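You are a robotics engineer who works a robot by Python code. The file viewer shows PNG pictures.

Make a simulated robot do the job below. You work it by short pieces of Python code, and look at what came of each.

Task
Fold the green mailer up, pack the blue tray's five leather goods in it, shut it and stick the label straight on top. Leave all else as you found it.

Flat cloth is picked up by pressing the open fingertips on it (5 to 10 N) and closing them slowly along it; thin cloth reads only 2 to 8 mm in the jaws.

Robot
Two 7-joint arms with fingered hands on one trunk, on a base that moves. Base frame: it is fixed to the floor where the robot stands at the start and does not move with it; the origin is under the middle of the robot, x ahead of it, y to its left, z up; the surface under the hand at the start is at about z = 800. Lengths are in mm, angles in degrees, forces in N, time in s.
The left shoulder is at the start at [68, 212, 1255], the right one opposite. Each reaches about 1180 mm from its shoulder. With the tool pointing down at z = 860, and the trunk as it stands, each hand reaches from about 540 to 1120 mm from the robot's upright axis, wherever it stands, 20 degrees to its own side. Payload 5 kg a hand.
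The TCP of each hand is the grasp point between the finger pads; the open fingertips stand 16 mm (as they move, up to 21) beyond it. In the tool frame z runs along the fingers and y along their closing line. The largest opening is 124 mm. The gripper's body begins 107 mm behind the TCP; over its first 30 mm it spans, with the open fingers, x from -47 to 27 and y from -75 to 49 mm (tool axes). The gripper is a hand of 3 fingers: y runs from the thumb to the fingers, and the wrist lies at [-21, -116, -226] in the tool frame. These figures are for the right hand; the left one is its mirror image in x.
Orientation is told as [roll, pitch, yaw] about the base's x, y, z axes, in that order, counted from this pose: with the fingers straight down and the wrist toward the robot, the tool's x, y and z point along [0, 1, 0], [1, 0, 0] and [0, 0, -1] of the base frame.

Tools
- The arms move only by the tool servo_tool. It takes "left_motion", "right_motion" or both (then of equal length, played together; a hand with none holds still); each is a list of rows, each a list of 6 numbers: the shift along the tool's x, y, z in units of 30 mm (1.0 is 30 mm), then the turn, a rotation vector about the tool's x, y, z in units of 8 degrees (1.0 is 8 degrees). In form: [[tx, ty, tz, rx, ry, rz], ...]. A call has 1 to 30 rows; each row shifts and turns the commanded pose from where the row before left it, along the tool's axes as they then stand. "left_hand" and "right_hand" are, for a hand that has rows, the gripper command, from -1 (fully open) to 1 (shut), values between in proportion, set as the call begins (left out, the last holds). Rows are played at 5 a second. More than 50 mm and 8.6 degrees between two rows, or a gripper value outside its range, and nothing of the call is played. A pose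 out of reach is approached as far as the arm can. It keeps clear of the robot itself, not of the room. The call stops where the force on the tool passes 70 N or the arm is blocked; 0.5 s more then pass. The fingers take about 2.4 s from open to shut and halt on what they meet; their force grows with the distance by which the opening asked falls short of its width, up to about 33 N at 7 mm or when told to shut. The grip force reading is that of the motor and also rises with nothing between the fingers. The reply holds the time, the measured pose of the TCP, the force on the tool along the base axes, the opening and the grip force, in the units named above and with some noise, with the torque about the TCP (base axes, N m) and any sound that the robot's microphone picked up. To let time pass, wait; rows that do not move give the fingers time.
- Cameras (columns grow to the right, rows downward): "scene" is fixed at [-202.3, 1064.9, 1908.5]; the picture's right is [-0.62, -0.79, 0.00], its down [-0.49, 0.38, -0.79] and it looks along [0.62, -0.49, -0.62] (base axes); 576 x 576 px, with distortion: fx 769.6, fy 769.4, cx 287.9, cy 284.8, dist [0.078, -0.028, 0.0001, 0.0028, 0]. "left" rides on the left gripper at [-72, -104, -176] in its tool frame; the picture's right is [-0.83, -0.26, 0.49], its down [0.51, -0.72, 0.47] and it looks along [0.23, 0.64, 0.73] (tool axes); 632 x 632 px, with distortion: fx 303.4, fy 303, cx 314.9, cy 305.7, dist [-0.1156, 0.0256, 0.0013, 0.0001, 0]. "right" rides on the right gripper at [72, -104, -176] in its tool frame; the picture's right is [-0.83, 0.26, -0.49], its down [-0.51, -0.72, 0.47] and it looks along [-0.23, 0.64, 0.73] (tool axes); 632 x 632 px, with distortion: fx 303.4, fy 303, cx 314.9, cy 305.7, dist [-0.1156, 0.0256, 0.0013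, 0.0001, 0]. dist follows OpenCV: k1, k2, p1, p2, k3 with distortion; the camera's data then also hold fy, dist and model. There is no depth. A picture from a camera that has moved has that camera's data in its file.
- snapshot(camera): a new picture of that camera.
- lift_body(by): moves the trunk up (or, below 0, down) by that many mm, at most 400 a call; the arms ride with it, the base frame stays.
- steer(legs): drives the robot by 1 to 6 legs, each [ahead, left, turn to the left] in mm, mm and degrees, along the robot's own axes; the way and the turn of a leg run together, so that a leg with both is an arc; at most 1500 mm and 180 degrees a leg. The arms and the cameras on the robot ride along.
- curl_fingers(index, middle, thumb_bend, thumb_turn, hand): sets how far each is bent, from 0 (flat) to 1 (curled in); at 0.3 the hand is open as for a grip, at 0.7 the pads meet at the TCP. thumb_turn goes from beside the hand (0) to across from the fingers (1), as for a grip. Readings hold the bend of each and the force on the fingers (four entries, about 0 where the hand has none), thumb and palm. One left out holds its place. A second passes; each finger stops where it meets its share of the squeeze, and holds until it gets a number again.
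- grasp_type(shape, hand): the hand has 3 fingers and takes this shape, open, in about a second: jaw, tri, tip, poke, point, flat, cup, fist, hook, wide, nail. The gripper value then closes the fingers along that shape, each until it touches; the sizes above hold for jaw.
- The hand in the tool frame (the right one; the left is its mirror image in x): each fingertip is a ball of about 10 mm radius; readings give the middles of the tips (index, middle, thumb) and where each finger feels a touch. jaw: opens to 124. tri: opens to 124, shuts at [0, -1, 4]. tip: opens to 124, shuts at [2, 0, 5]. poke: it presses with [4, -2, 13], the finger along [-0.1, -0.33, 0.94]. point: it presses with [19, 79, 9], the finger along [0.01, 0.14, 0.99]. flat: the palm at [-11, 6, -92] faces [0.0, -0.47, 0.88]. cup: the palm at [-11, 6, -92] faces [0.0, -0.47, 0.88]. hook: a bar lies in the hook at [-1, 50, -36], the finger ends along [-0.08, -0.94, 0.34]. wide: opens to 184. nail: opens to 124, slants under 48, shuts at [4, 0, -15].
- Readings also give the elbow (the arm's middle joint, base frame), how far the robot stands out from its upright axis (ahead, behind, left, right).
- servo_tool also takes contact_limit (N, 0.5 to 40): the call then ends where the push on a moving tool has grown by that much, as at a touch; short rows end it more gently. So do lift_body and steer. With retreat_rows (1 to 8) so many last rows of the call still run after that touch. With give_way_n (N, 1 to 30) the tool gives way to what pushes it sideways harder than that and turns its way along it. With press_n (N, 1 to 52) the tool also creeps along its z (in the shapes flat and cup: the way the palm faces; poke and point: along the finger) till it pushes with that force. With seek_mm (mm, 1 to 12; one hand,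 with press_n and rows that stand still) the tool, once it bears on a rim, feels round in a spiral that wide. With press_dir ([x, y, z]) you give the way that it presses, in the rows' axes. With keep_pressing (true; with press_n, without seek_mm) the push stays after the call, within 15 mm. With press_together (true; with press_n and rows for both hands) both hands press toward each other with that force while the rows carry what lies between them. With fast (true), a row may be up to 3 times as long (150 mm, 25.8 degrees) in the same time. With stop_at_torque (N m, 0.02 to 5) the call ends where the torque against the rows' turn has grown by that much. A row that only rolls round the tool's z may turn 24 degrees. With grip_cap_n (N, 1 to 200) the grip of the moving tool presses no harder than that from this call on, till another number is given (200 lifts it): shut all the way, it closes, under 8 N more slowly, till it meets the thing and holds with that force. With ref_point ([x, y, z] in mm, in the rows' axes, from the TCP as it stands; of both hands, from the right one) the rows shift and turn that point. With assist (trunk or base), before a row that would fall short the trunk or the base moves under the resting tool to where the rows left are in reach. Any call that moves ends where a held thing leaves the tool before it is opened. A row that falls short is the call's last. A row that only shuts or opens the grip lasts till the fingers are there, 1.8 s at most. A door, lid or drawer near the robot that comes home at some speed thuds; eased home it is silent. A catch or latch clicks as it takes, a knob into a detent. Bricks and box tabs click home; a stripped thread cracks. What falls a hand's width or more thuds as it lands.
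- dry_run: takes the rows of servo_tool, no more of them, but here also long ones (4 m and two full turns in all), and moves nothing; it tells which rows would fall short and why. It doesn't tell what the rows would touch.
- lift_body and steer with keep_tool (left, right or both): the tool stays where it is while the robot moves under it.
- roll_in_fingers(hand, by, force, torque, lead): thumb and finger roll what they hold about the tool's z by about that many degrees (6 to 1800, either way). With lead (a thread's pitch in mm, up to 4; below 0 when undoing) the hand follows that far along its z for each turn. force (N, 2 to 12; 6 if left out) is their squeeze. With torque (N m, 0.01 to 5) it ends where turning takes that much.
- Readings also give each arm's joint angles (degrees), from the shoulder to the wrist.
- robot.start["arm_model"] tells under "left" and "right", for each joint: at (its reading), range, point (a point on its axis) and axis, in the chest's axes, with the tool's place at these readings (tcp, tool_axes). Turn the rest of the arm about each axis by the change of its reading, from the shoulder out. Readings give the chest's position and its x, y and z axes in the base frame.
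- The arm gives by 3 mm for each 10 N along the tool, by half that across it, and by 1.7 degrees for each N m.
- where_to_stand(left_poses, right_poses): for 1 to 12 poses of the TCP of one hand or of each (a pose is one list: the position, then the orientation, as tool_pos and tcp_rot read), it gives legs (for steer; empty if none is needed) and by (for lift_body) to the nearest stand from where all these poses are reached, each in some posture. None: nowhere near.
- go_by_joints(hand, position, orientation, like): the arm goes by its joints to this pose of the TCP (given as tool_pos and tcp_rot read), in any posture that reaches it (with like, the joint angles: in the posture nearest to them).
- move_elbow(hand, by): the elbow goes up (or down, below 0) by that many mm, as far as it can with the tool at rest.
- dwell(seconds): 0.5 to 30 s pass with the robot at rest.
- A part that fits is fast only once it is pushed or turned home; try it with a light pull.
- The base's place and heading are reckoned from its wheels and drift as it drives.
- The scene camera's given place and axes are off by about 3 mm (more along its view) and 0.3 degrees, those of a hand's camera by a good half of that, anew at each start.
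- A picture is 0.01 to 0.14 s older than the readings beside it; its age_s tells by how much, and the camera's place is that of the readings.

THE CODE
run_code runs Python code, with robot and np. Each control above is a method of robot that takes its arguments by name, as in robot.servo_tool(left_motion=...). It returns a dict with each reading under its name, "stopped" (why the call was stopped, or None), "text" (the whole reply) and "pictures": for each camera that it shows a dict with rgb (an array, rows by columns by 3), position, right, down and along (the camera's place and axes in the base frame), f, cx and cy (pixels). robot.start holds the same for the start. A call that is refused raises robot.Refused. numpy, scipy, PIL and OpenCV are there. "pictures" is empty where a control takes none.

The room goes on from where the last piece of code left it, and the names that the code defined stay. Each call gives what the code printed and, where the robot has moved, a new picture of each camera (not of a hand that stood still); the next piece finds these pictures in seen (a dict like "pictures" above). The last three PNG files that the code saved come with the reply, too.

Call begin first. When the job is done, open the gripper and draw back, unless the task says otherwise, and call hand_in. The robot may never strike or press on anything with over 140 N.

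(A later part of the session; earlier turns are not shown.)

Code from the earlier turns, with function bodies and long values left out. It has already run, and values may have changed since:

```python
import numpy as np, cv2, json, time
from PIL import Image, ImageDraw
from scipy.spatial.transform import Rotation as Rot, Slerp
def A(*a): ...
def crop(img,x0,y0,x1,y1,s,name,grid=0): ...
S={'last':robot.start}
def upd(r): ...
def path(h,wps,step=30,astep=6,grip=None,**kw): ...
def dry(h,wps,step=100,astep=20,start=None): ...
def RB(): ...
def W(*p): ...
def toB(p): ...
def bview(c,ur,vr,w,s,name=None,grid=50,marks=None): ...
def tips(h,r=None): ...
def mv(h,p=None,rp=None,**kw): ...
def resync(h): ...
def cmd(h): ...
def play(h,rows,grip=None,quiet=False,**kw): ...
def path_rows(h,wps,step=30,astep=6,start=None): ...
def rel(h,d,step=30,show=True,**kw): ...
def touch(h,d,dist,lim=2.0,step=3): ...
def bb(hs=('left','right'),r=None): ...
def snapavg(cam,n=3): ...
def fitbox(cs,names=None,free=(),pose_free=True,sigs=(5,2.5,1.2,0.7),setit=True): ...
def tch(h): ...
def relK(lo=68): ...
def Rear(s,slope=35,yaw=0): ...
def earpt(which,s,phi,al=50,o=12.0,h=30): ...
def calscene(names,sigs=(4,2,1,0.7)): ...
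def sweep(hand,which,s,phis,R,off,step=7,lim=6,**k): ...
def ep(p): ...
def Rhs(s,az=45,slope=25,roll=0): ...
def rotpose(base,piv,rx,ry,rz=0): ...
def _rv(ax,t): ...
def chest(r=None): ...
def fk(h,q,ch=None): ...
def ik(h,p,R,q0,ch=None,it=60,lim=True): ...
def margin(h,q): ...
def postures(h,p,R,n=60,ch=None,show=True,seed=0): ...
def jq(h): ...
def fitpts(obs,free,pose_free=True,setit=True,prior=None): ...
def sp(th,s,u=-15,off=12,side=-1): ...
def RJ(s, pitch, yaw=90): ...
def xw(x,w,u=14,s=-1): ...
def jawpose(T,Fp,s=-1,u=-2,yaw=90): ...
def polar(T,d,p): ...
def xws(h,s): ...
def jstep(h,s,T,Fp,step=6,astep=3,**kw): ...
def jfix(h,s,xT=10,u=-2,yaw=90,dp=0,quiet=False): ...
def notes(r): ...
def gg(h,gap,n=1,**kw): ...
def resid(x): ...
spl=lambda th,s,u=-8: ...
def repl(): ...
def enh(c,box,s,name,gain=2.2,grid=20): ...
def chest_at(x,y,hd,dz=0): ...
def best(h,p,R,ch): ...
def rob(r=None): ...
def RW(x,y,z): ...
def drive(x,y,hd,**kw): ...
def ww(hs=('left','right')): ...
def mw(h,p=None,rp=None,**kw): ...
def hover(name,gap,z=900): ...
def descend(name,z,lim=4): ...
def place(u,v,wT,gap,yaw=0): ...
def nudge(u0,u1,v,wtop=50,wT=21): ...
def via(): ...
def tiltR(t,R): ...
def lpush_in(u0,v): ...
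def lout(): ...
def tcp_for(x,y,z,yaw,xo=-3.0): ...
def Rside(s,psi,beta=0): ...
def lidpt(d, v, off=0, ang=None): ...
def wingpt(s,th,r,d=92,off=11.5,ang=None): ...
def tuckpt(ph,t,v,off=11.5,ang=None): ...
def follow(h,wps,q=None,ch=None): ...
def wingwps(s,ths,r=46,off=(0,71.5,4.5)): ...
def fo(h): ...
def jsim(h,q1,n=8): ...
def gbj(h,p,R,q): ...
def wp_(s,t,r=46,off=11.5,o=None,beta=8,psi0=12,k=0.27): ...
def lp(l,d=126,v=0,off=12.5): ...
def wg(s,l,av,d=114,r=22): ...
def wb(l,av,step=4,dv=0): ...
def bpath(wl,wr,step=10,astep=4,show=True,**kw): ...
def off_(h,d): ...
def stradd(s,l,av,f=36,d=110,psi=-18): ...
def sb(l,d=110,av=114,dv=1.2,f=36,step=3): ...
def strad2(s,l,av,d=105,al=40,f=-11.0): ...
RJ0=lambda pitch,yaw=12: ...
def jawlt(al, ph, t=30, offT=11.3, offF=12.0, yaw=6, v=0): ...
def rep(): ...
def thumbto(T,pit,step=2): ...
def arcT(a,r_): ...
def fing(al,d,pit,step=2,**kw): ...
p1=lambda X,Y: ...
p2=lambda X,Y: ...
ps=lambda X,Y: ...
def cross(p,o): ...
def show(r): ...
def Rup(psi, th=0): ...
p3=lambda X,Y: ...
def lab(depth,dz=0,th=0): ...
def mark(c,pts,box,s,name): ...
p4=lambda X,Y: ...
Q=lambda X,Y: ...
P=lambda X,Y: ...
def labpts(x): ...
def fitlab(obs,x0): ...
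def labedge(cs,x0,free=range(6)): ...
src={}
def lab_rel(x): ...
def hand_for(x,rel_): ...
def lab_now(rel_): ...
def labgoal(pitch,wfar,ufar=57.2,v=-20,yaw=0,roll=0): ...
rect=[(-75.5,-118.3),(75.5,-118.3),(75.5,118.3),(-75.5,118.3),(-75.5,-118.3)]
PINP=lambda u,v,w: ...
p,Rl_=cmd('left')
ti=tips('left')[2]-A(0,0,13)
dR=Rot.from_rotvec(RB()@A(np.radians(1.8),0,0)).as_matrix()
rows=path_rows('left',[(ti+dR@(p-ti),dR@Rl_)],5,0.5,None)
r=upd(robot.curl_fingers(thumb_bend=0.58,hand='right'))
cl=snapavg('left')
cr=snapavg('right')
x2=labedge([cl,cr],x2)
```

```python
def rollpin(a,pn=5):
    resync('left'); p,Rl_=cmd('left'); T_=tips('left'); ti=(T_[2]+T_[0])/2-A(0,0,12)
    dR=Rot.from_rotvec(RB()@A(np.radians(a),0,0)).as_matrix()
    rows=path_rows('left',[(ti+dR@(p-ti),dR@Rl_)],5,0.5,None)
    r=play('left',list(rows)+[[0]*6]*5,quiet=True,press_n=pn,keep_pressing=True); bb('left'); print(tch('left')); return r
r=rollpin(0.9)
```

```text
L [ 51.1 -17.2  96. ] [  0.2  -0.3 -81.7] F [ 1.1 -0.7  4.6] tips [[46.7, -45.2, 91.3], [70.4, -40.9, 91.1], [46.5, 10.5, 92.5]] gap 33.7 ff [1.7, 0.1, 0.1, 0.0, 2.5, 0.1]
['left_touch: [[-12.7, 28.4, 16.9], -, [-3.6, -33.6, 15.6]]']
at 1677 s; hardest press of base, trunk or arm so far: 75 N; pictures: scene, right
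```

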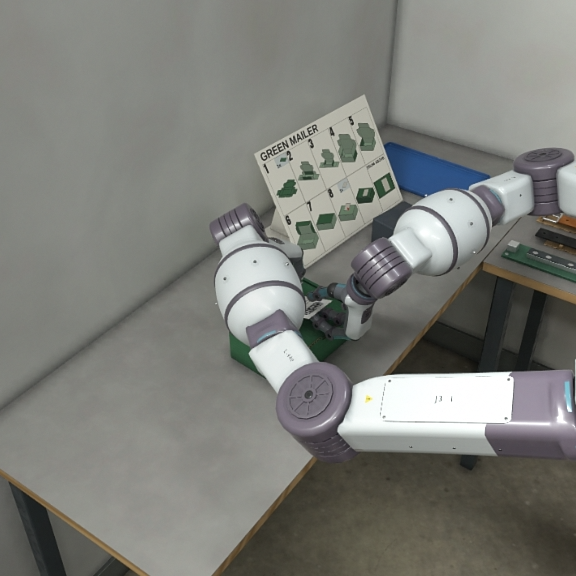

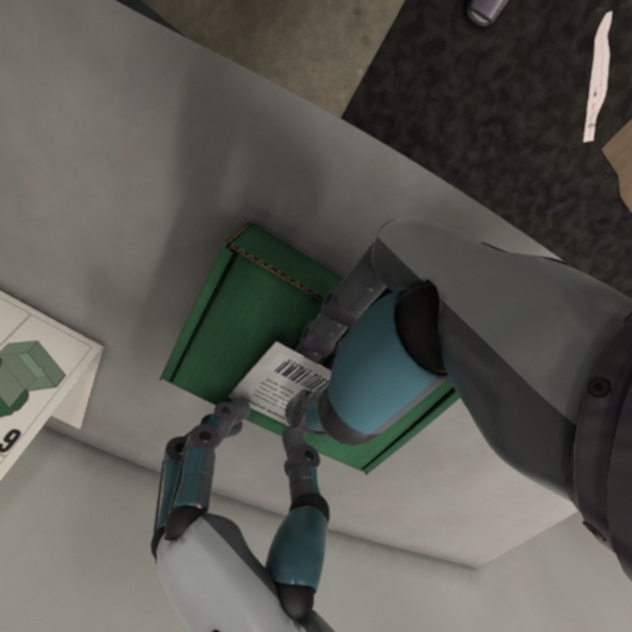

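```python
resync('right'); p0=toB(cmd('right')[0]); print(p0)
r=rel('right',(-10,0,-1.5),step=2); bb('left'); print(tch('left'),tch('right'))
cl=snapavg('left'); cr=snapavg('right')
x2=labedge([cl,cr],x2); print({k:v.round(1) for k,v in labpts(x2).items()})
bview(cl,(-100,100),(-140,140),73,4,'a.png',marks=[rect])
```

```text
[-43.59634403 -22.58794799 106.6       ]
R [-53.2 -22.9 106.1] [   1.7   65.9 -179.7] F [ 0.2  0.9 -1.1] tips [[-51.7, -30.7, 98.7], [-51.0, -8.1, 98.8], [-37.5, -21.5, 133.2]] gap 22.8 ff [0.4, 0.2, 0.0, 0.1, 0.0, 0.1]
L [ 50.6 -17.4  95.6] [  0.1  -0.3 -81.6] F [1.1 1.9 5. ] tips [[46.3, -44.4, 90.8], [70.0, -41.0, 90.7], [46.6, 10.7, 91.8]] gap 33.8 ff [1.4, 0.0, 0.0, 0.0, 2.9, 0.0]
['left_touch: [[-13.2, 26.7, 15.3], -, [-5.0, -32.6, 16.0]]'] ['right_touch: [[8.7, -3.3, 4.1], -, -]']
label(edge) [  1.   -19.25  91.85   0.67  18.04   0.26] 16537
{'FL': array([55.4, 19.3, 74.6]), 'FR': array([ 55.5, -57.2,  73.7]), 'NR': array([-53.4, -57.7, 109.2]), 'NL': array([-53.5,  18.8, 110. ])}
at 1679 s; hardest press of base, trunk or arm so far: 75 N; pictures: scene, right, a.png
```

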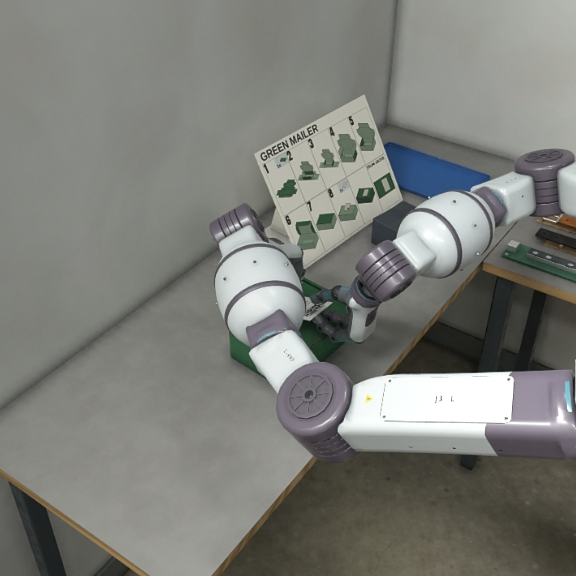

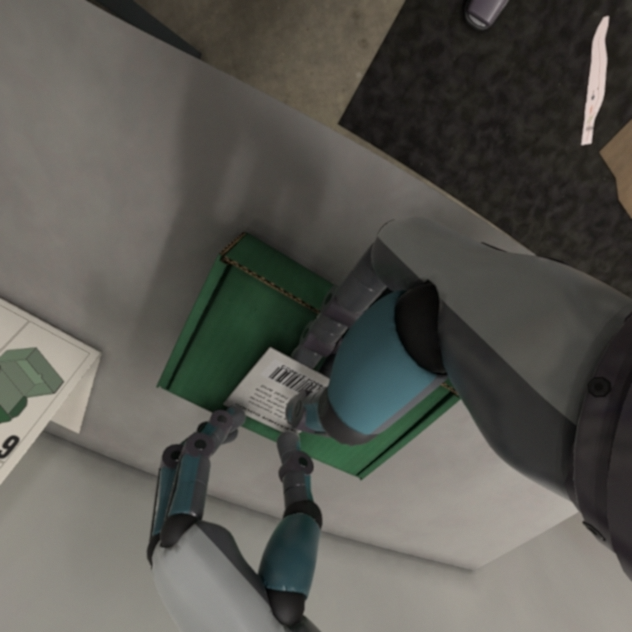

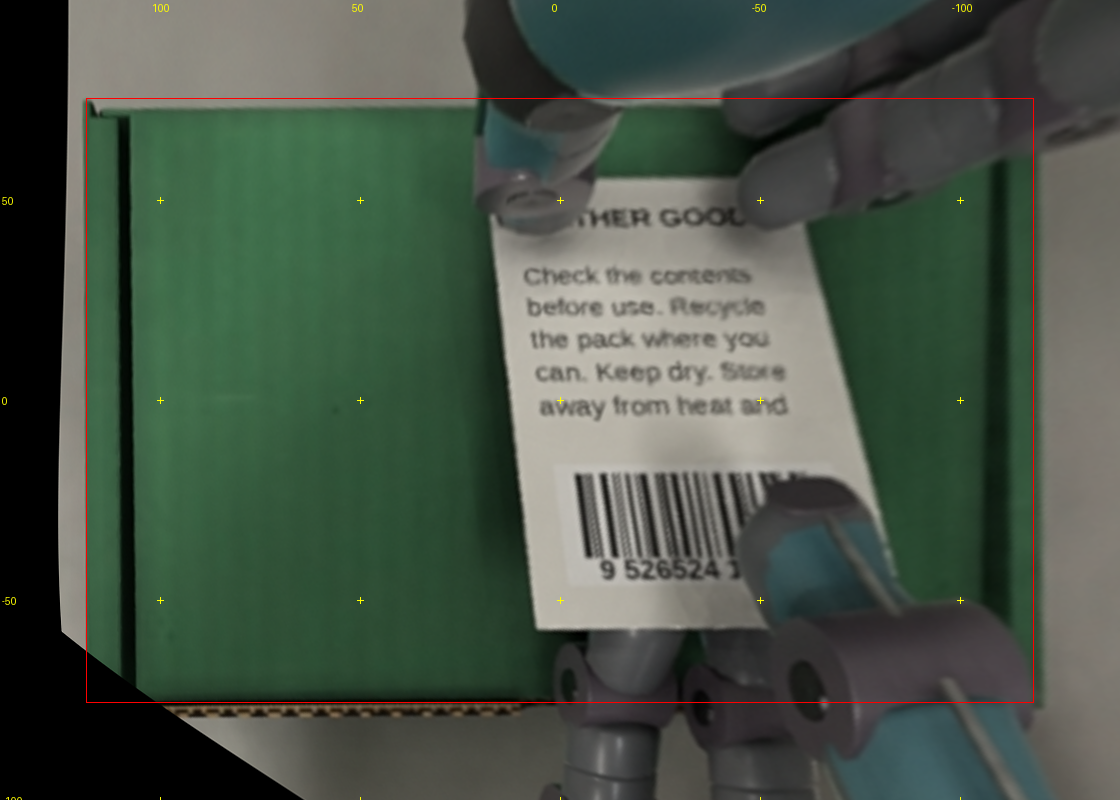

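```python
Rr=cmd('right')[1]
r=path('right',[(W(-59,-22.7,102),Rr),(W(-65,-22.7,98),Rr),(W(-70,-22.7,97),Rr)],step=1.5,quiet=True,contact_limit=2.5); bb(); print(tch('left'),tch('right'))
cl=snapavg('left'); cr=snapavg('right')
Image.fromarray(cl['rgb']).save('b.png')
bview(cl,(-100,100),(-140,140),73,4,'a.png',marks=[rect])
```

```text
L [ 49.6 -19.1  92.3] [  0.1  -0.3 -81.7] F [ 1.2 -1.3  4.8] tips [[44.5, -49.4, 87.6], [68.2, -43.9, 89.0], [45.5, 12.2, 88.7]] gap 35.6 ff [0.4, 0.1, 0.1, 0.1, 4.8, 0.1]
R [-69.2 -20.8  97.6] [   1.7   65.7 -179.7] F [-1.7 -0.2  0.8] tips [[-67.5, -29.8, 91.3], [-67.0, -5.9, 90.3], [-53.4, -19.4, 124.7]] gap 22.6 ff [0.1, 1.8, 0.0, 0.0, 0.0, 0.0]
['left_touch: [[-14.3, 30.6, 17.0], -, [-4.0, -36.0, 16.7]]'] ['right_touch: [-, [-9.1, 26.4, 1.5], -]']
at 1683 s; hardest press of base, trunk or arm so far: 75 N; pictures: scene, right, b.png, a.png
```

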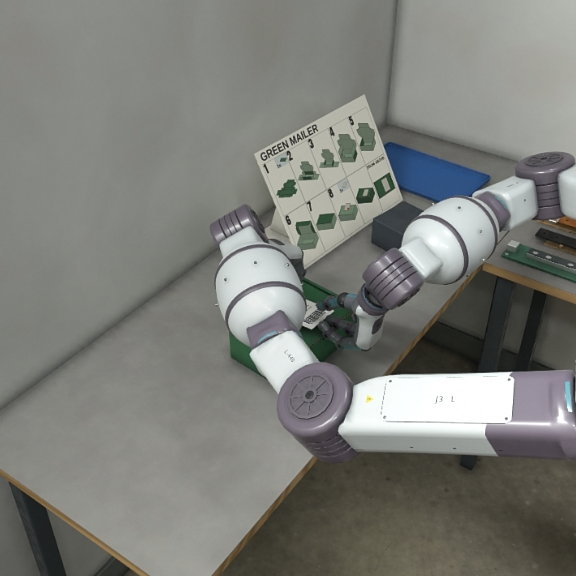

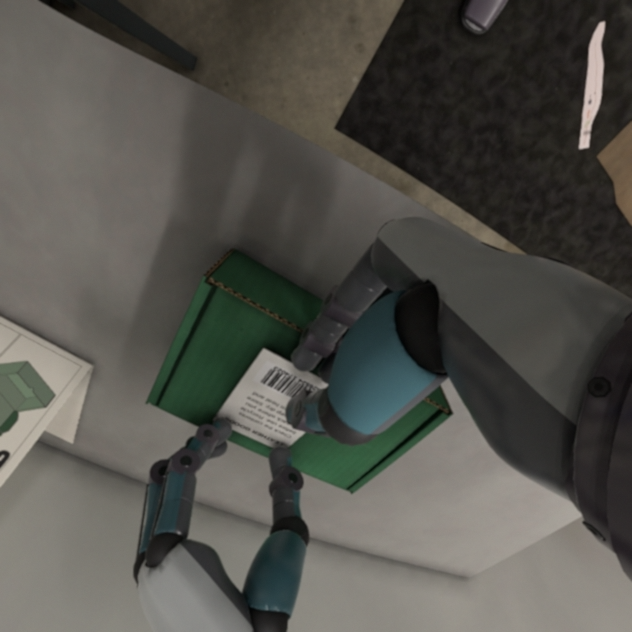

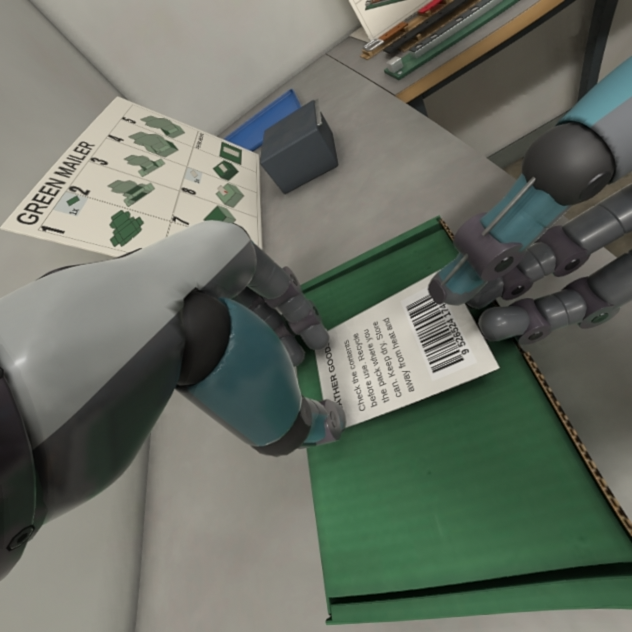

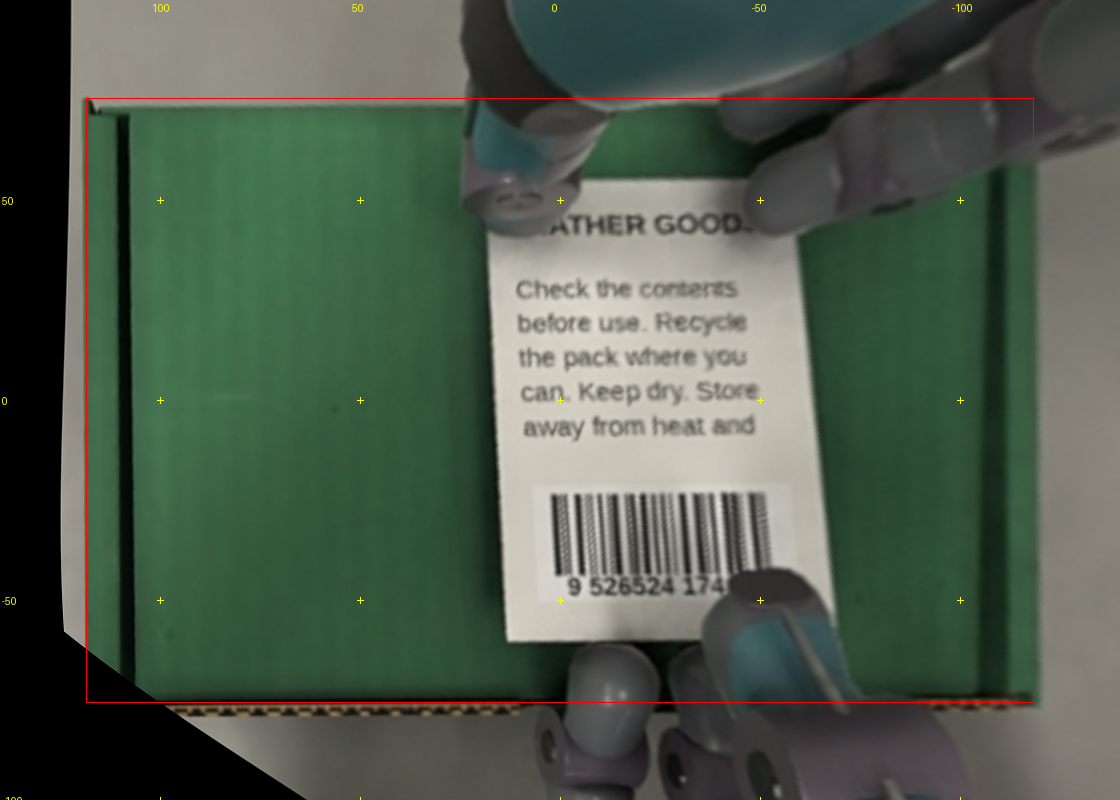

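```python
resync('right'); p0=toB(cmd('right')[0])
r=path('right',[(W(p0+A(-3,0,2)),Rr),(W(p0+A(-14,0,5)),Rr),(W(p0+A(-30,0,12)),Rr)],step=2,quiet=True); bb(); print(tch('left'),tch('right'))
r=upd(robot.dwell(seconds=1.5)); bb('left'); print(tch('left'))
cl=snapavg('left'); cr=snapavg('right')
x2=labedge([cl,cr],A(-1,-19,74,0,0,0)); print({k:v.round(1) for k,v in labpts(x2).items()})
Image.fromarray(cl['rgb']).save('b.png')
bview(cl,(-100,100),(-140,140),73,4,'a.png',marks=[rect])
```

```text
L [ 51.3 -17.6  89.4] [  0.2  -0.3 -81.6] F [-0.8 -0.9  4.4] tips [[46.4, -44.8, 83.9], [70.0, -42.4, 86.1], [47.7, 10.3, 86.5]] gap 35.1 ff [1.4, 0.0, 0.1, 0.0, 3.2, 0.0]
R [-99.9 -21.8 110.5] [   1.5   65.9 -179.7] F [-0.3  0.4  1.2] tips [[-98.1, -30.8, 104.2], [-97.7, -6.9, 103.2], [-83.0, -19.6, 137.7]] gap 23.7 ff [0.0, 0.1, 0.1, 0.0, 0.1, 0.1]
['left_touch: [[-13.5, 28.4, 17.0], -, [-4.6, -32.9, 16.3]]'] []
L [ 51.4 -17.3  89.3] [  0.2  -0.3 -81.6] F [-0.2 -0.4  5.5] tips [[46.9, -44.5, 84.3], [70.2, -42.1, 86.0], [47.8, 10.6, 86.4]] gap 34.7 ff [0.9, 0.1, 0.0, 0.1, 4.9, 0.0]
['left_touch: [[-14.7, 28.7, 15.1], -, [-4.9, -31.8, 16.1]]']
label(edge) [ -0.51 -19.81  73.34   1.08   0.24   0.38] 18763
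{'FL': array([56.5, 18.8, 73.8]), 'FR': array([ 57. , -57.7,  72.4]), 'NR': array([-57.5, -58.4,  72.9]), 'NL': array([-58. ,  18.1,  74.3])}
at 1688 s; hardest press of base, trunk or arm so far: 75 N; pictures: scene, right, b.png, a.png
```

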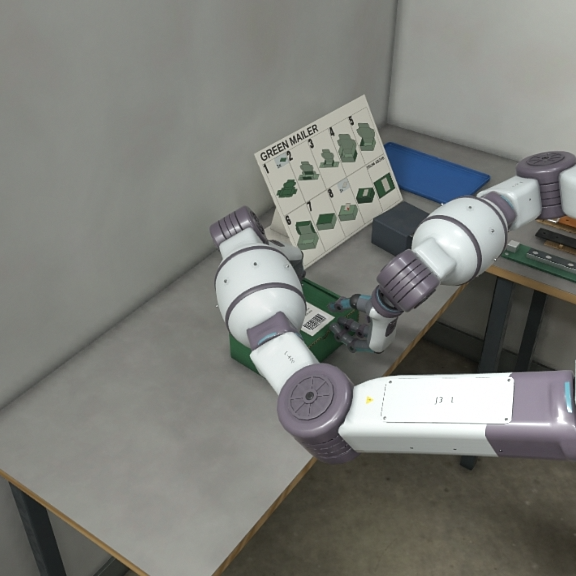

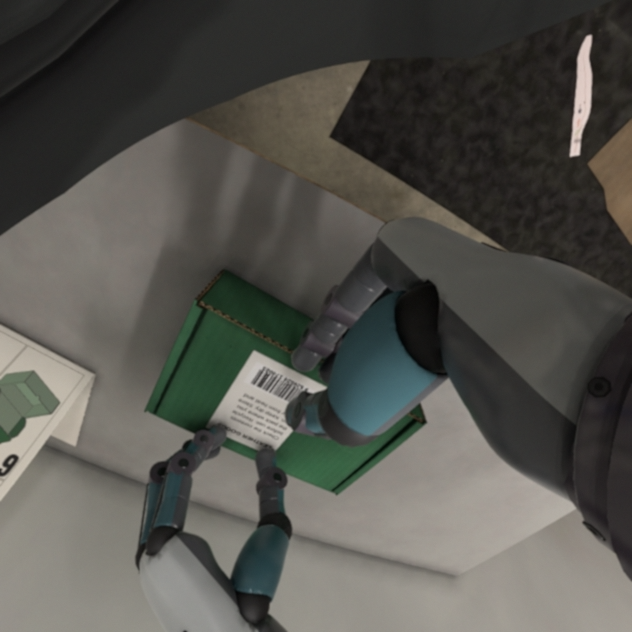

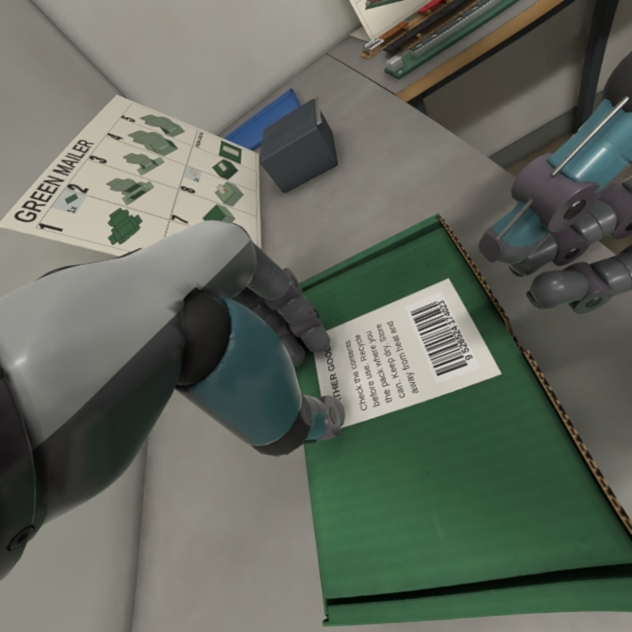

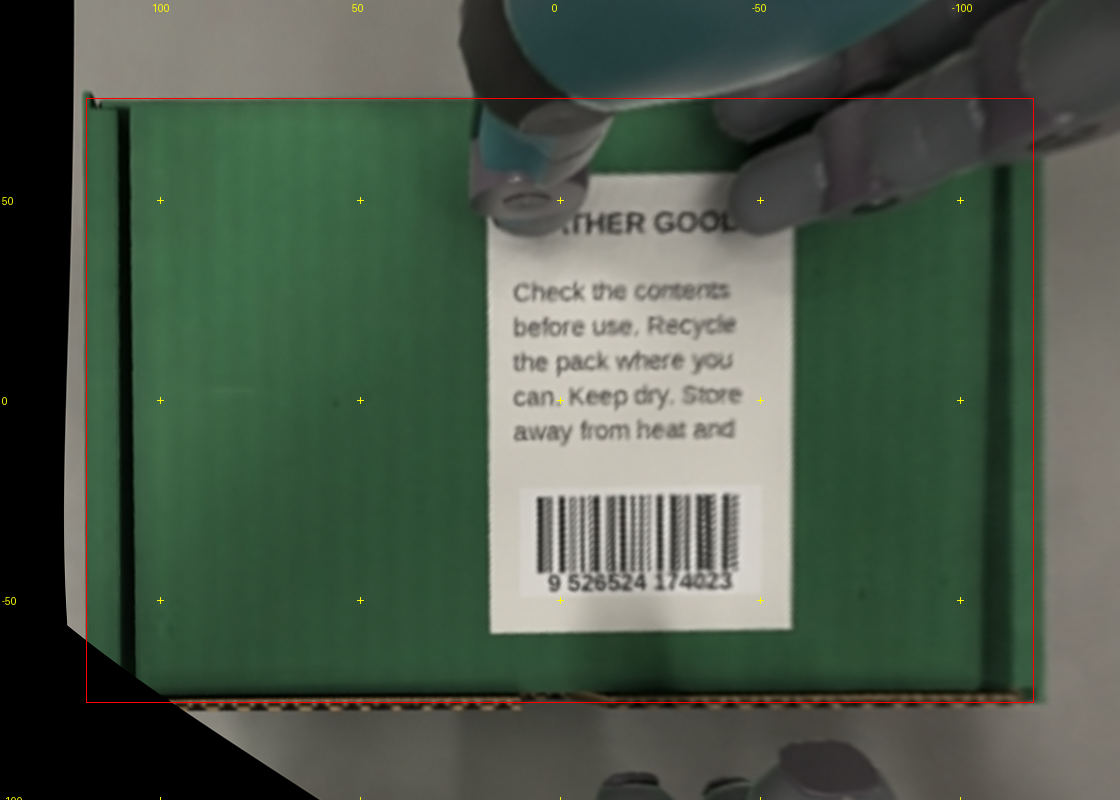

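```python
resync('left'); r=play('left',[[0]*6]*10,quiet=True,press_n=10,keep_pressing=True); bb('left'); print(tch('left'))
print(jq('right').round())
resync('right')
wr=[(W(-110,-40,170),Rr),(W(-110,-110,230),Rr)]
follow('right',wr); dry('right',wr,step=30)
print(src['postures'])
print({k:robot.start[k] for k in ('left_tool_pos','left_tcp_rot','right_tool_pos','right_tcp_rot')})
```

```text
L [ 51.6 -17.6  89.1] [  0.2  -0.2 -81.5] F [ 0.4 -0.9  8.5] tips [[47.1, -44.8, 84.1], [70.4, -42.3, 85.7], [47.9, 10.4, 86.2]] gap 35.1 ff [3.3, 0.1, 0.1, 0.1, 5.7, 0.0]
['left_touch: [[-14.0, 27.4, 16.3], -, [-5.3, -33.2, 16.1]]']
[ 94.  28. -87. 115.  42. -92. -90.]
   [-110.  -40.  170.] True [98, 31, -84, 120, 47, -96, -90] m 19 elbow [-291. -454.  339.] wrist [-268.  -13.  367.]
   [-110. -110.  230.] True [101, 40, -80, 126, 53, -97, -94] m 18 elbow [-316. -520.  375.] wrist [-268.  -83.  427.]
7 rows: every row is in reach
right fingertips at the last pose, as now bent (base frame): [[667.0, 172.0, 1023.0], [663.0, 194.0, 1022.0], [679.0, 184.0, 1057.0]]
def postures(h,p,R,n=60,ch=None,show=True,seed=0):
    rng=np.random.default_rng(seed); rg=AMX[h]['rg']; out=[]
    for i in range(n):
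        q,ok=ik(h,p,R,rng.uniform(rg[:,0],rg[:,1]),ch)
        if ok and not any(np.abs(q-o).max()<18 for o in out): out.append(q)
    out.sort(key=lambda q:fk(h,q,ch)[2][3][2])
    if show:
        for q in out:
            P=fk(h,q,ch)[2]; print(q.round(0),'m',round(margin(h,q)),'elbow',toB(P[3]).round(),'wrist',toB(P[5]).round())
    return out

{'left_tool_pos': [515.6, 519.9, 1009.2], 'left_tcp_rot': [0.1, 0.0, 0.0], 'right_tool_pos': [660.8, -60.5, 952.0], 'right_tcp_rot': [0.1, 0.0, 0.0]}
at 1690 s; hardest press of base, trunk or arm so far: 75 N; pictures: scene
```

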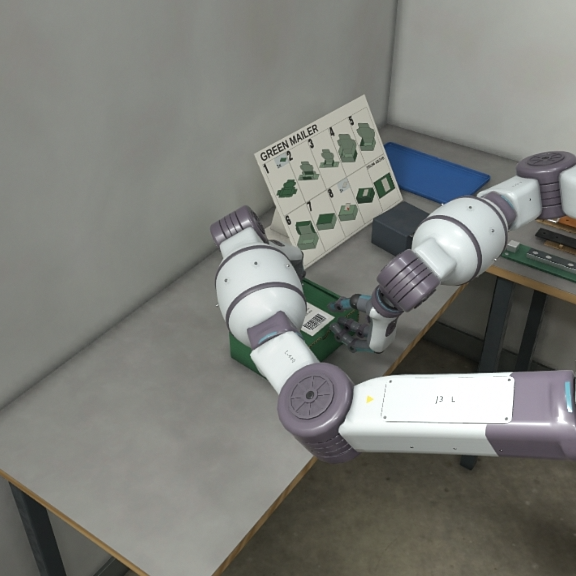

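```python
wr=[(W(-110,-35,160),Rup(16,24)),(W(-115,-140,215),Rup(45,20))]
q=follow('right',wr); print(fk('right',q)[2][3].round()); d=dry('right',wr,step=30)
if 'every row is in reach' in d['text']:
    r=path('right',wr,step=15,astep=3,quiet=True); bb(); print(jq('right').round(), r['right_elbow'])
```

```text
[-110.  -35.  160.] True [97, 33, -85, 121, 46, -91, -95] m 23 elbow [-297. -469.  338.] wrist [-270.  -27.  357.]
   [-115. -140.  215.] True [102, 58, -84, 130, 58, -67, -133] m 14 elbow [-414. -637.  401.] wrist [-270. -218.  401.]
[ 466. -397. 1201.]
6 rows: every row is in reach
right fingertips at the last pose, as now bent (base frame): [[672.0, 145.0, 1008.0], [655.0, 162.0, 1007.0], [673.0, 161.0, 1043.0]]
L [ 51.3 -17.8  89. ] [  0.2  -0.1 -81.5] F [-1.7 -0.7 11.4] tips [[46.8, -45.0, 83.9], [70.1, -42.5, 85.6], [47.2, 9.9, 84.2]] gap 34.9 ff [1.7, 0.0, 0.0, 0.0, 9.3, 0.0]
R [-113.8 -139.3  213.3] [   0.7   70.  -145.5] F [ 0.7 -0.2  0.2] tips [[-106.8, -145.3, 207.1], [-120.1, -125.5, 206.3], [-102.8, -129.0, 241.7]] gap 23.7 ff [0.0, 0.0, 0.0, 0.0, 0.0, 0.0]
[ 101.   58.  -83.  130.   58.  -67. -134.] [464.4, -400.2, 1196.0]
at 1693 s; hardest press of base, trunk or arm so far: 75 N; pictures: scene, right
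```

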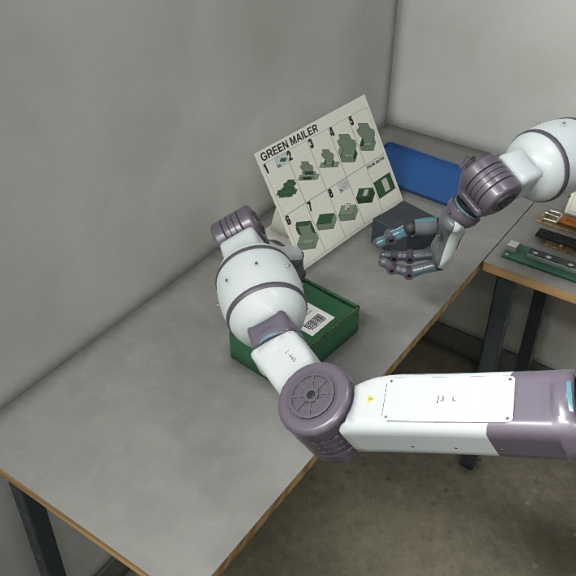

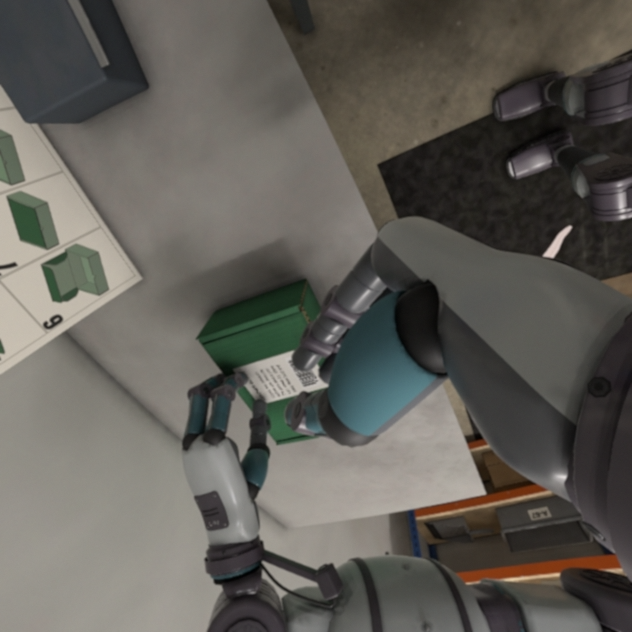

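```python
resync('left'); Rp=cmd('left')[1]
rel('left',(0,0,14),step=4)
for u in (15,-15,-45):
    mv('left',toB(PINP(u,-21,95)),RB().T@Rp,step=12)
    r=touch('left',(0,0,-1),16,lim=2,step=2)
    resync('left'); r=play('left',[[0]*6]*12,quiet=True,press_n=8); bb('left'); print('  ',tch('left'))
    if u==-45: cl=snapavg('left'); Image.fromarray(cl['rgb']).save('b.png')
    resync('left'); rel('left',(0,0,15),step=4,show=False)
r=upd(robot.dwell(seconds=0.6)); bb('left')
cl=snapavg('left'); bview(cl,(-100,100),(-140,140),73,4,'a.png',marks=[rect])
```

```text
L [ 51.2 -18.7  99.9] [  0.3  -0.1 -81.5] F [-0.6  0.1 -0.3] tips [[46.4, -46.5, 94.9], [69.9, -43.4, 96.5], [47.0, 9.0, 95.1]] gap 33.6 ff [0.1, 0.0, 0.0, 0.0, 0.0, 0.0]
  (resync left 4.7 0.2 )
L [ 18.3 -19.9  95.1] [  0.4  -0.1 -81.5] F [-0.1  0.3 -0.8] tips [[13.6, -47.7, 90.1], [37.1, -44.6, 91.8], [14.2, 7.8, 90.3]] gap 33.6 ff [0.0, 0.0, 0.0, 0.0, 0.0, 0.0]
L [ 17.6 -19.   87.8] [  0.2  -0.2 -81.6] F [ 0.1 -0.1  0.5] tips [[12.8, -46.8, 82.9], [36.3, -43.7, 84.4], [13.5, 8.7, 82.9]] gap 33.6 ff [0.0, 0.1, 0.1, 0.1, 0.2, 0.1]
  STOPPED: stopped in row 5 (left hand): the force on the tool changed by as much as was asked; the commanded pose now lies on the row's line, as far along as th
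L [ 17.7 -19.9  88.9] [  0.4  -0.1 -81.6] F [ 0.3 -0.3  6.1] tips [[12.9, -47.2, 84.9], [36.7, -44.3, 83.6], [12.4, 7.9, 86.3]] gap 35.8 ff [0.1, 2.5, 0.1, 0.0, 4.0, 0.1]
   ['left_touch: [-, [19.9, 23.5, 15.6], [-4.9, -32.4, 16.1]]']
  (resync left 5.1 0.2 )
L [-10.8 -21.9 100.2] [  0.4  -0.2 -81.6] F [-0.5 -0.2  0.3] tips [[-15.6, -49.2, 96.2], [9.3, -45.8, 96.8], [-16.1, 5.9, 97.6]] gap 35.8 ff [0.0, 0.0, 0.1, 0.1, 0.0, 0.1]
L [-11.5 -20.8  87.7] [  0.2   0.  -81.6] F [-0.6  0.   0.3] tips [[-16.3, -48.1, 83.7], [8.6, -44.6, 84.2], [-16.8, 7.0, 85.2]] gap 35.8 ff [0.1, 0.0, 0.1, 0.1, 0.1, 0.0]
  STOPPED: stopped in row 8 (left hand): the force on the tool changed by as much as was asked; the commanded pose now lies on the row's line, as far along as th
L [-11.8 -20.8  88. ] [  0.4  -0.2 -81.6] F [-0.  -0.1  8.3] tips [[-17.0, -50.2, 83.1], [6.5, -44.0, 83.2], [-15.3, 7.0, 83.6]] gap 33.8 ff [0.1, 2.3, 0.0, 0.0, 5.5, 0.0]
   ['left_touch: [-, [20.9, 22.5, 16.6], [-5.9, -31.8, 17.1]]']
  (resync left 5.1 0.2 )
L [-41.2 -20.5 100.7] [  0.4   0.  -81.6] F [0.2 0.4 0.4] tips [[-46.0, -47.9, 94.9], [-21.1, -43.5, 96.0], [-44.8, 7.4, 96.4]] gap 32.6 ff [0.1, 0.1, 0.1, 0.0, 0.0, 0.0]
L [-42.1 -21.7  87.7] [  0.2  -0.1 -81.5] F [-0.   0.5  0. ] tips [[-46.8, -49.1, 82.0], [-22.0, -44.6, 83.0], [-45.7, 6.0, 84.9]] gap 35.4 ff [0.0, 0.1, 0.0, 0.0, 0.0, 0.1]
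  STOPPED: stopped in row 8 (left hand): the force on the tool changed by as much as was asked; the commanded pose now lies on the row's line, as far along as th
L [-41.3 -22.3  86.5] [  0.4  -0.3 -81.6] F [0.3 0.6 7.5] tips [[-46.0, -49.7, 80.9], [-21.2, -45.4, 81.9], [-44.9, 5.3, 83.6]] gap 34.5 ff [0.1, 2.5, 0.0, 0.0, 5.4, 0.0]
   ['left_touch: [-, [19.8, 23.3, 15.2], [-5.0, -31.4, 15.8]]']
  (resync left 5.3 0.3 )
L [-41.6 -21.3  96.2] [  0.2  -0.1 -81.6] F [-0.3 -0.8 -0.2] tips [[-46.3, -48.7, 90.5], [-21.6, -45.8, 91.5], [-45.7, 6.0, 92.5]] gap 33.8 ff [0.0, 0.0, 0.0, 0.0, 0.0, 0.0]
at 1716 s; hardest press of base, trunk or arm so far: 75 N; pictures: scene, left, b.png, a.png
```

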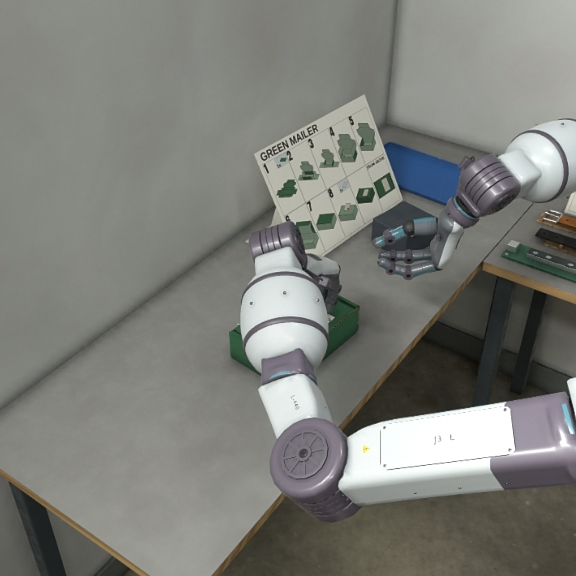

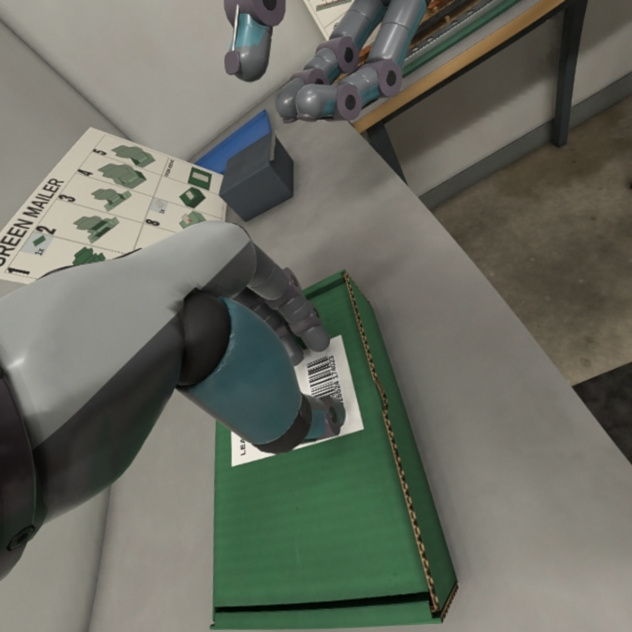

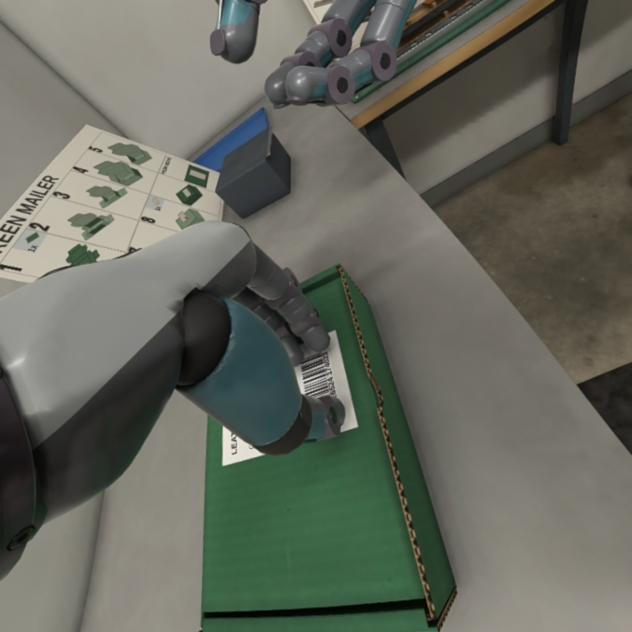

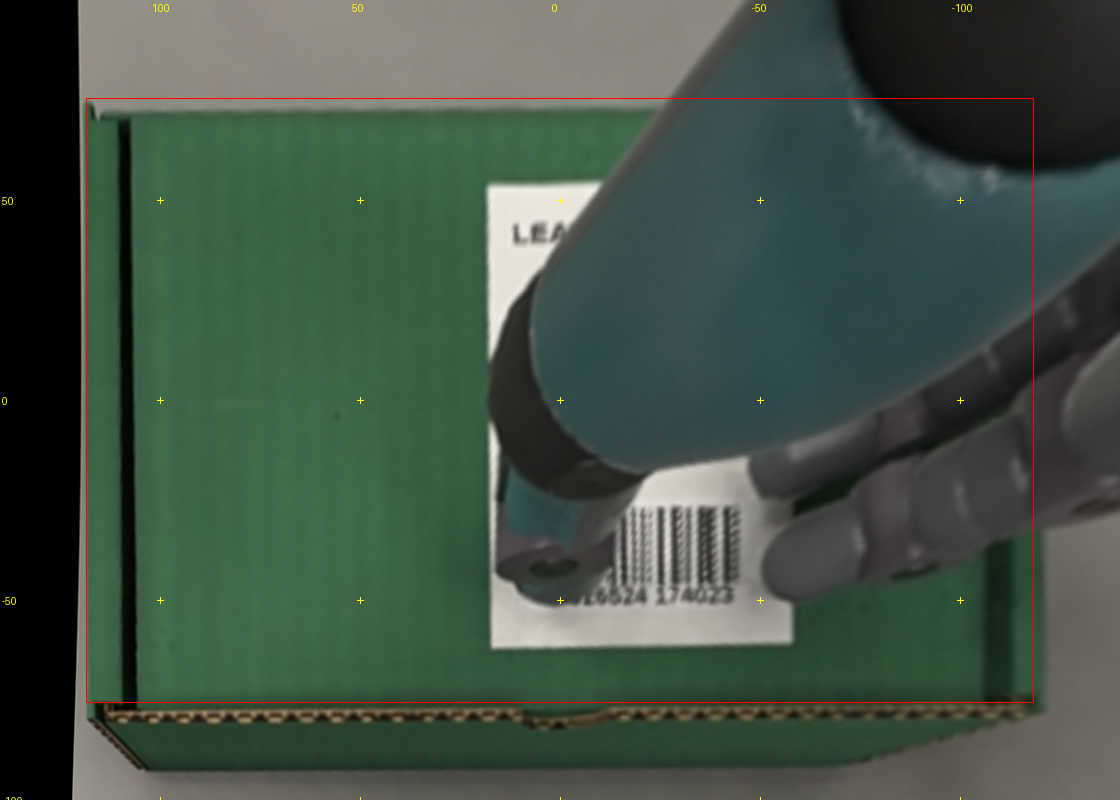

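```python
resync('left'); rel('left',(0,0,12),step=6,show=False)
gg('left',4,n=3); ft=np.array(S['last']['left_fingertips']); print(ft)
for (u,v,pn) in ((-40,-38,8),(-35,-12,8),(-3,-20,11),(25,-20,10)):
    mv('left',A(u,v,102),RB().T@Rp,step=12)
    r=touch('left',(0,0,-1),20,lim=2,step=2)
    resync('left'); r=play('left',[[0]*6]*14,quiet=True,press_n=pn); bb('left'); print('  ',tch('left'))
    resync('left'); rel('left',(0,0,19),step=4,show=False)
mv('left',A(70,60,215),RB().T@Rp,step=20)
r=upd(robot.dwell(seconds=1)); 
cl=snapavg('left'); bview(cl,(-100,100),(-140,140),73,4,'a.png',marks=[rect])
x2=labedge([cl],A(-2,-20,73,0,0,0),free=[0,1,5])
```

```text
[[ -8.2  10.    5.4]
 [ 16.1  10.2   4.6]
 [ -0.2 -10.5   3.9]]
L [-40.  -37.4 102.9] [ -0.   -0.1 -81.3] F [-0.1  0.6  0.5] tips [[-47.6, -49.4, 97.6], [-22.4, -46.4, 97.8], [-41.9, -23.5, 99.5]] gap 2.6 ff [0.1, 0.0, 0.1, 0.0, 0.1, 0.0]
L [-39.3 -37.7  87.4] [  0.1  -0.1 -81.3] F [ 0.5 -0.8  1.1] tips [[-46.8, -49.7, 82.1], [-21.7, -46.8, 82.3], [-41.2, -23.9, 84.0]] gap 3.2 ff [0.0, 0.1, 0.1, 0.1, 0.1, 0.0]
  STOPPED: stopped in row 10 (left hand): the force on the tool changed by as much as was asked; the commanded pose now lies on the row's line, as far along as t
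L [-41.1 -38.7  88. ] [  0.3  -0.1 -81.3] F [-1.  -0.3  9.1] tips [[-48.6, -50.7, 82.7], [-23.5, -47.7, 83.0], [-42.9, -26.4, 84.9]] gap 4.1 ff [0.2, 2.2, 0.1, 0.0, 6.1, 0.0]
   ['left_touch: [-, [17.6, 8.0, 14.6], [-3.9, -17.4, 15.2]]']
  (resync left 7.2 0.1 )
L [-34.7 -11.7 103.9] [  0.2  -0.2 -81.3] F [ 0.4 -0.3  0.1] tips [[-42.2, -24.9, 98.7], [-17.1, -20.8, 98.9], [-36.2, 1.0, 100.2]] gap 4.4 ff [0.1, 0.1, 0.0, 0.0, 0.0, 0.0]
L [-35.  -12.2  87. ] [  0.2  -0.1 -81.3] F [0.2 0.5 0.9] tips [[-42.5, -25.3, 81.8], [-17.4, -21.2, 82.0], [-36.5, 0.6, 83.3]] gap 3.7 ff [0.0, 0.2, 0.1, 0.0, 0.2, 0.1]
  STOPPED: stopped in row 10 (left hand): the force on the tool changed by as much as was asked; the commanded pose now lies on the row's line, as far along as t
L [-36.1 -12.4  87.5] [  0.3   0.  -81.3] F [ 0.1 -0.6  8.2] tips [[-43.5, -25.5, 82.3], [-17.7, -20.8, 82.6], [-38.8, 0.4, 84.8]] gap 5.1 ff [1.2, 2.2, 0.1, 0.0, 5.0, 0.0]
   ['left_touch: [[-13.8, 13.4, 15.8], [17.8, 8.4, 15.2], [-3.6, -16.8, 16.0]]']
  (resync left 5.2 0.2 )
L [ -4.1 -20.4 101.9] [ -0.1  -0.1 -81.4] F [0.4 0.7 0.5] tips [[-11.6, -33.6, 96.7], [13.7, -30.4, 96.7], [-6.1, -7.7, 99.2]] gap 4.3 ff [0.0, 0.0, 0.1, 0.1, 0.1, 0.0]
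L [ -3.9 -19.4  89. ] [  0.   -0.2 -81.9] F [-0.1 -0.4  0.6] tips [[-11.6, -32.6, 83.8], [13.8, -29.6, 83.8], [-5.7, -6.7, 86.3]] gap 4.3 ff [0.0, 0.3, 0.1, 0.0, 0.0, 0.0]
  STOPPED: stopped in row 9 (left hand): the force on the tool changed by as much as was asked; the commanded pose now lies on the row's line, as far along as th
L [ -4.3 -19.5  88.6] [  0.1  -0.  -81.7] F [-0.7 -0.6 10.5] tips [[-11.9, -32.6, 83.4], [13.4, -29.5, 83.4], [-6.2, -6.7, 85.9]] gap 4.6 ff [0.5, 2.6, 0.0, 0.0, 6.7, 0.1]
   ['left_touch: [[-13.7, 12.7, 16.3], [17.3, 7.9, 15.1], [-4.3, -16.2, 15.6]]']
  (resync left 6.8 0.1 )
L [ 23.7 -19.7 103.2] [  0.5  -0.3 -81.4] F [-0.3 -0.8 -0.9] tips [[16.3, -32.9, 98.0], [41.6, -29.7, 98.2], [21.5, -6.9, 99.3]] gap 4.2 ff [0.1, 0.0, 0.1, 0.0, 0.0, 0.0]
L [ 24.6 -21.1  89.5] [  0.3  -0.2 -81.4] F [0.3 0.  1. ] tips [[17.1, -34.3, 84.3], [42.4, -31.1, 84.4], [22.4, -8.3, 85.7]] gap 4.2 ff [0.0, 0.0, 0.1, 0.0, 0.1, 0.0]
  STOPPED: stopped in row 9 (left hand): the force on the tool changed by as much as was asked; the commanded pose now lies on the row's line, as far along as th
L [ 24.2 -21.4  89.2] [  0.5  -0.1 -81.4] F [-0.6  0.5  8.8] tips [[16.8, -34.6, 83.9], [42.1, -31.4, 84.2], [22.0, -8.6, 85.4]] gap 4.0 ff [0.0, 0.9, 0.0, 0.0, 8.8, 0.0]
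   ['left_touch: [-, [12.0, 8.5, 16.0], [-4.0, -16.9, 15.8]]']
  (resync left 5.5 0.3 )
L [ 69.9  58.6 215.8] [ -0.   -0.1 -81.8] F [-0.4  0.6  0. ] tips [[62.3, 45.5, 210.6], [87.7, 48.5, 210.6], [67.8, 71.4, 212.0]] gap 3.0 ff [0.0, 0.1, 0.0, 0.0, 0.1, 0.1]
label(edge) [ -1.5  -19.66  73.     0.     0.     0.3 ] 18665
at 1752 s; hardest press of base, trunk or arm so far: 75 N; pictures: scene, left, a.png
```

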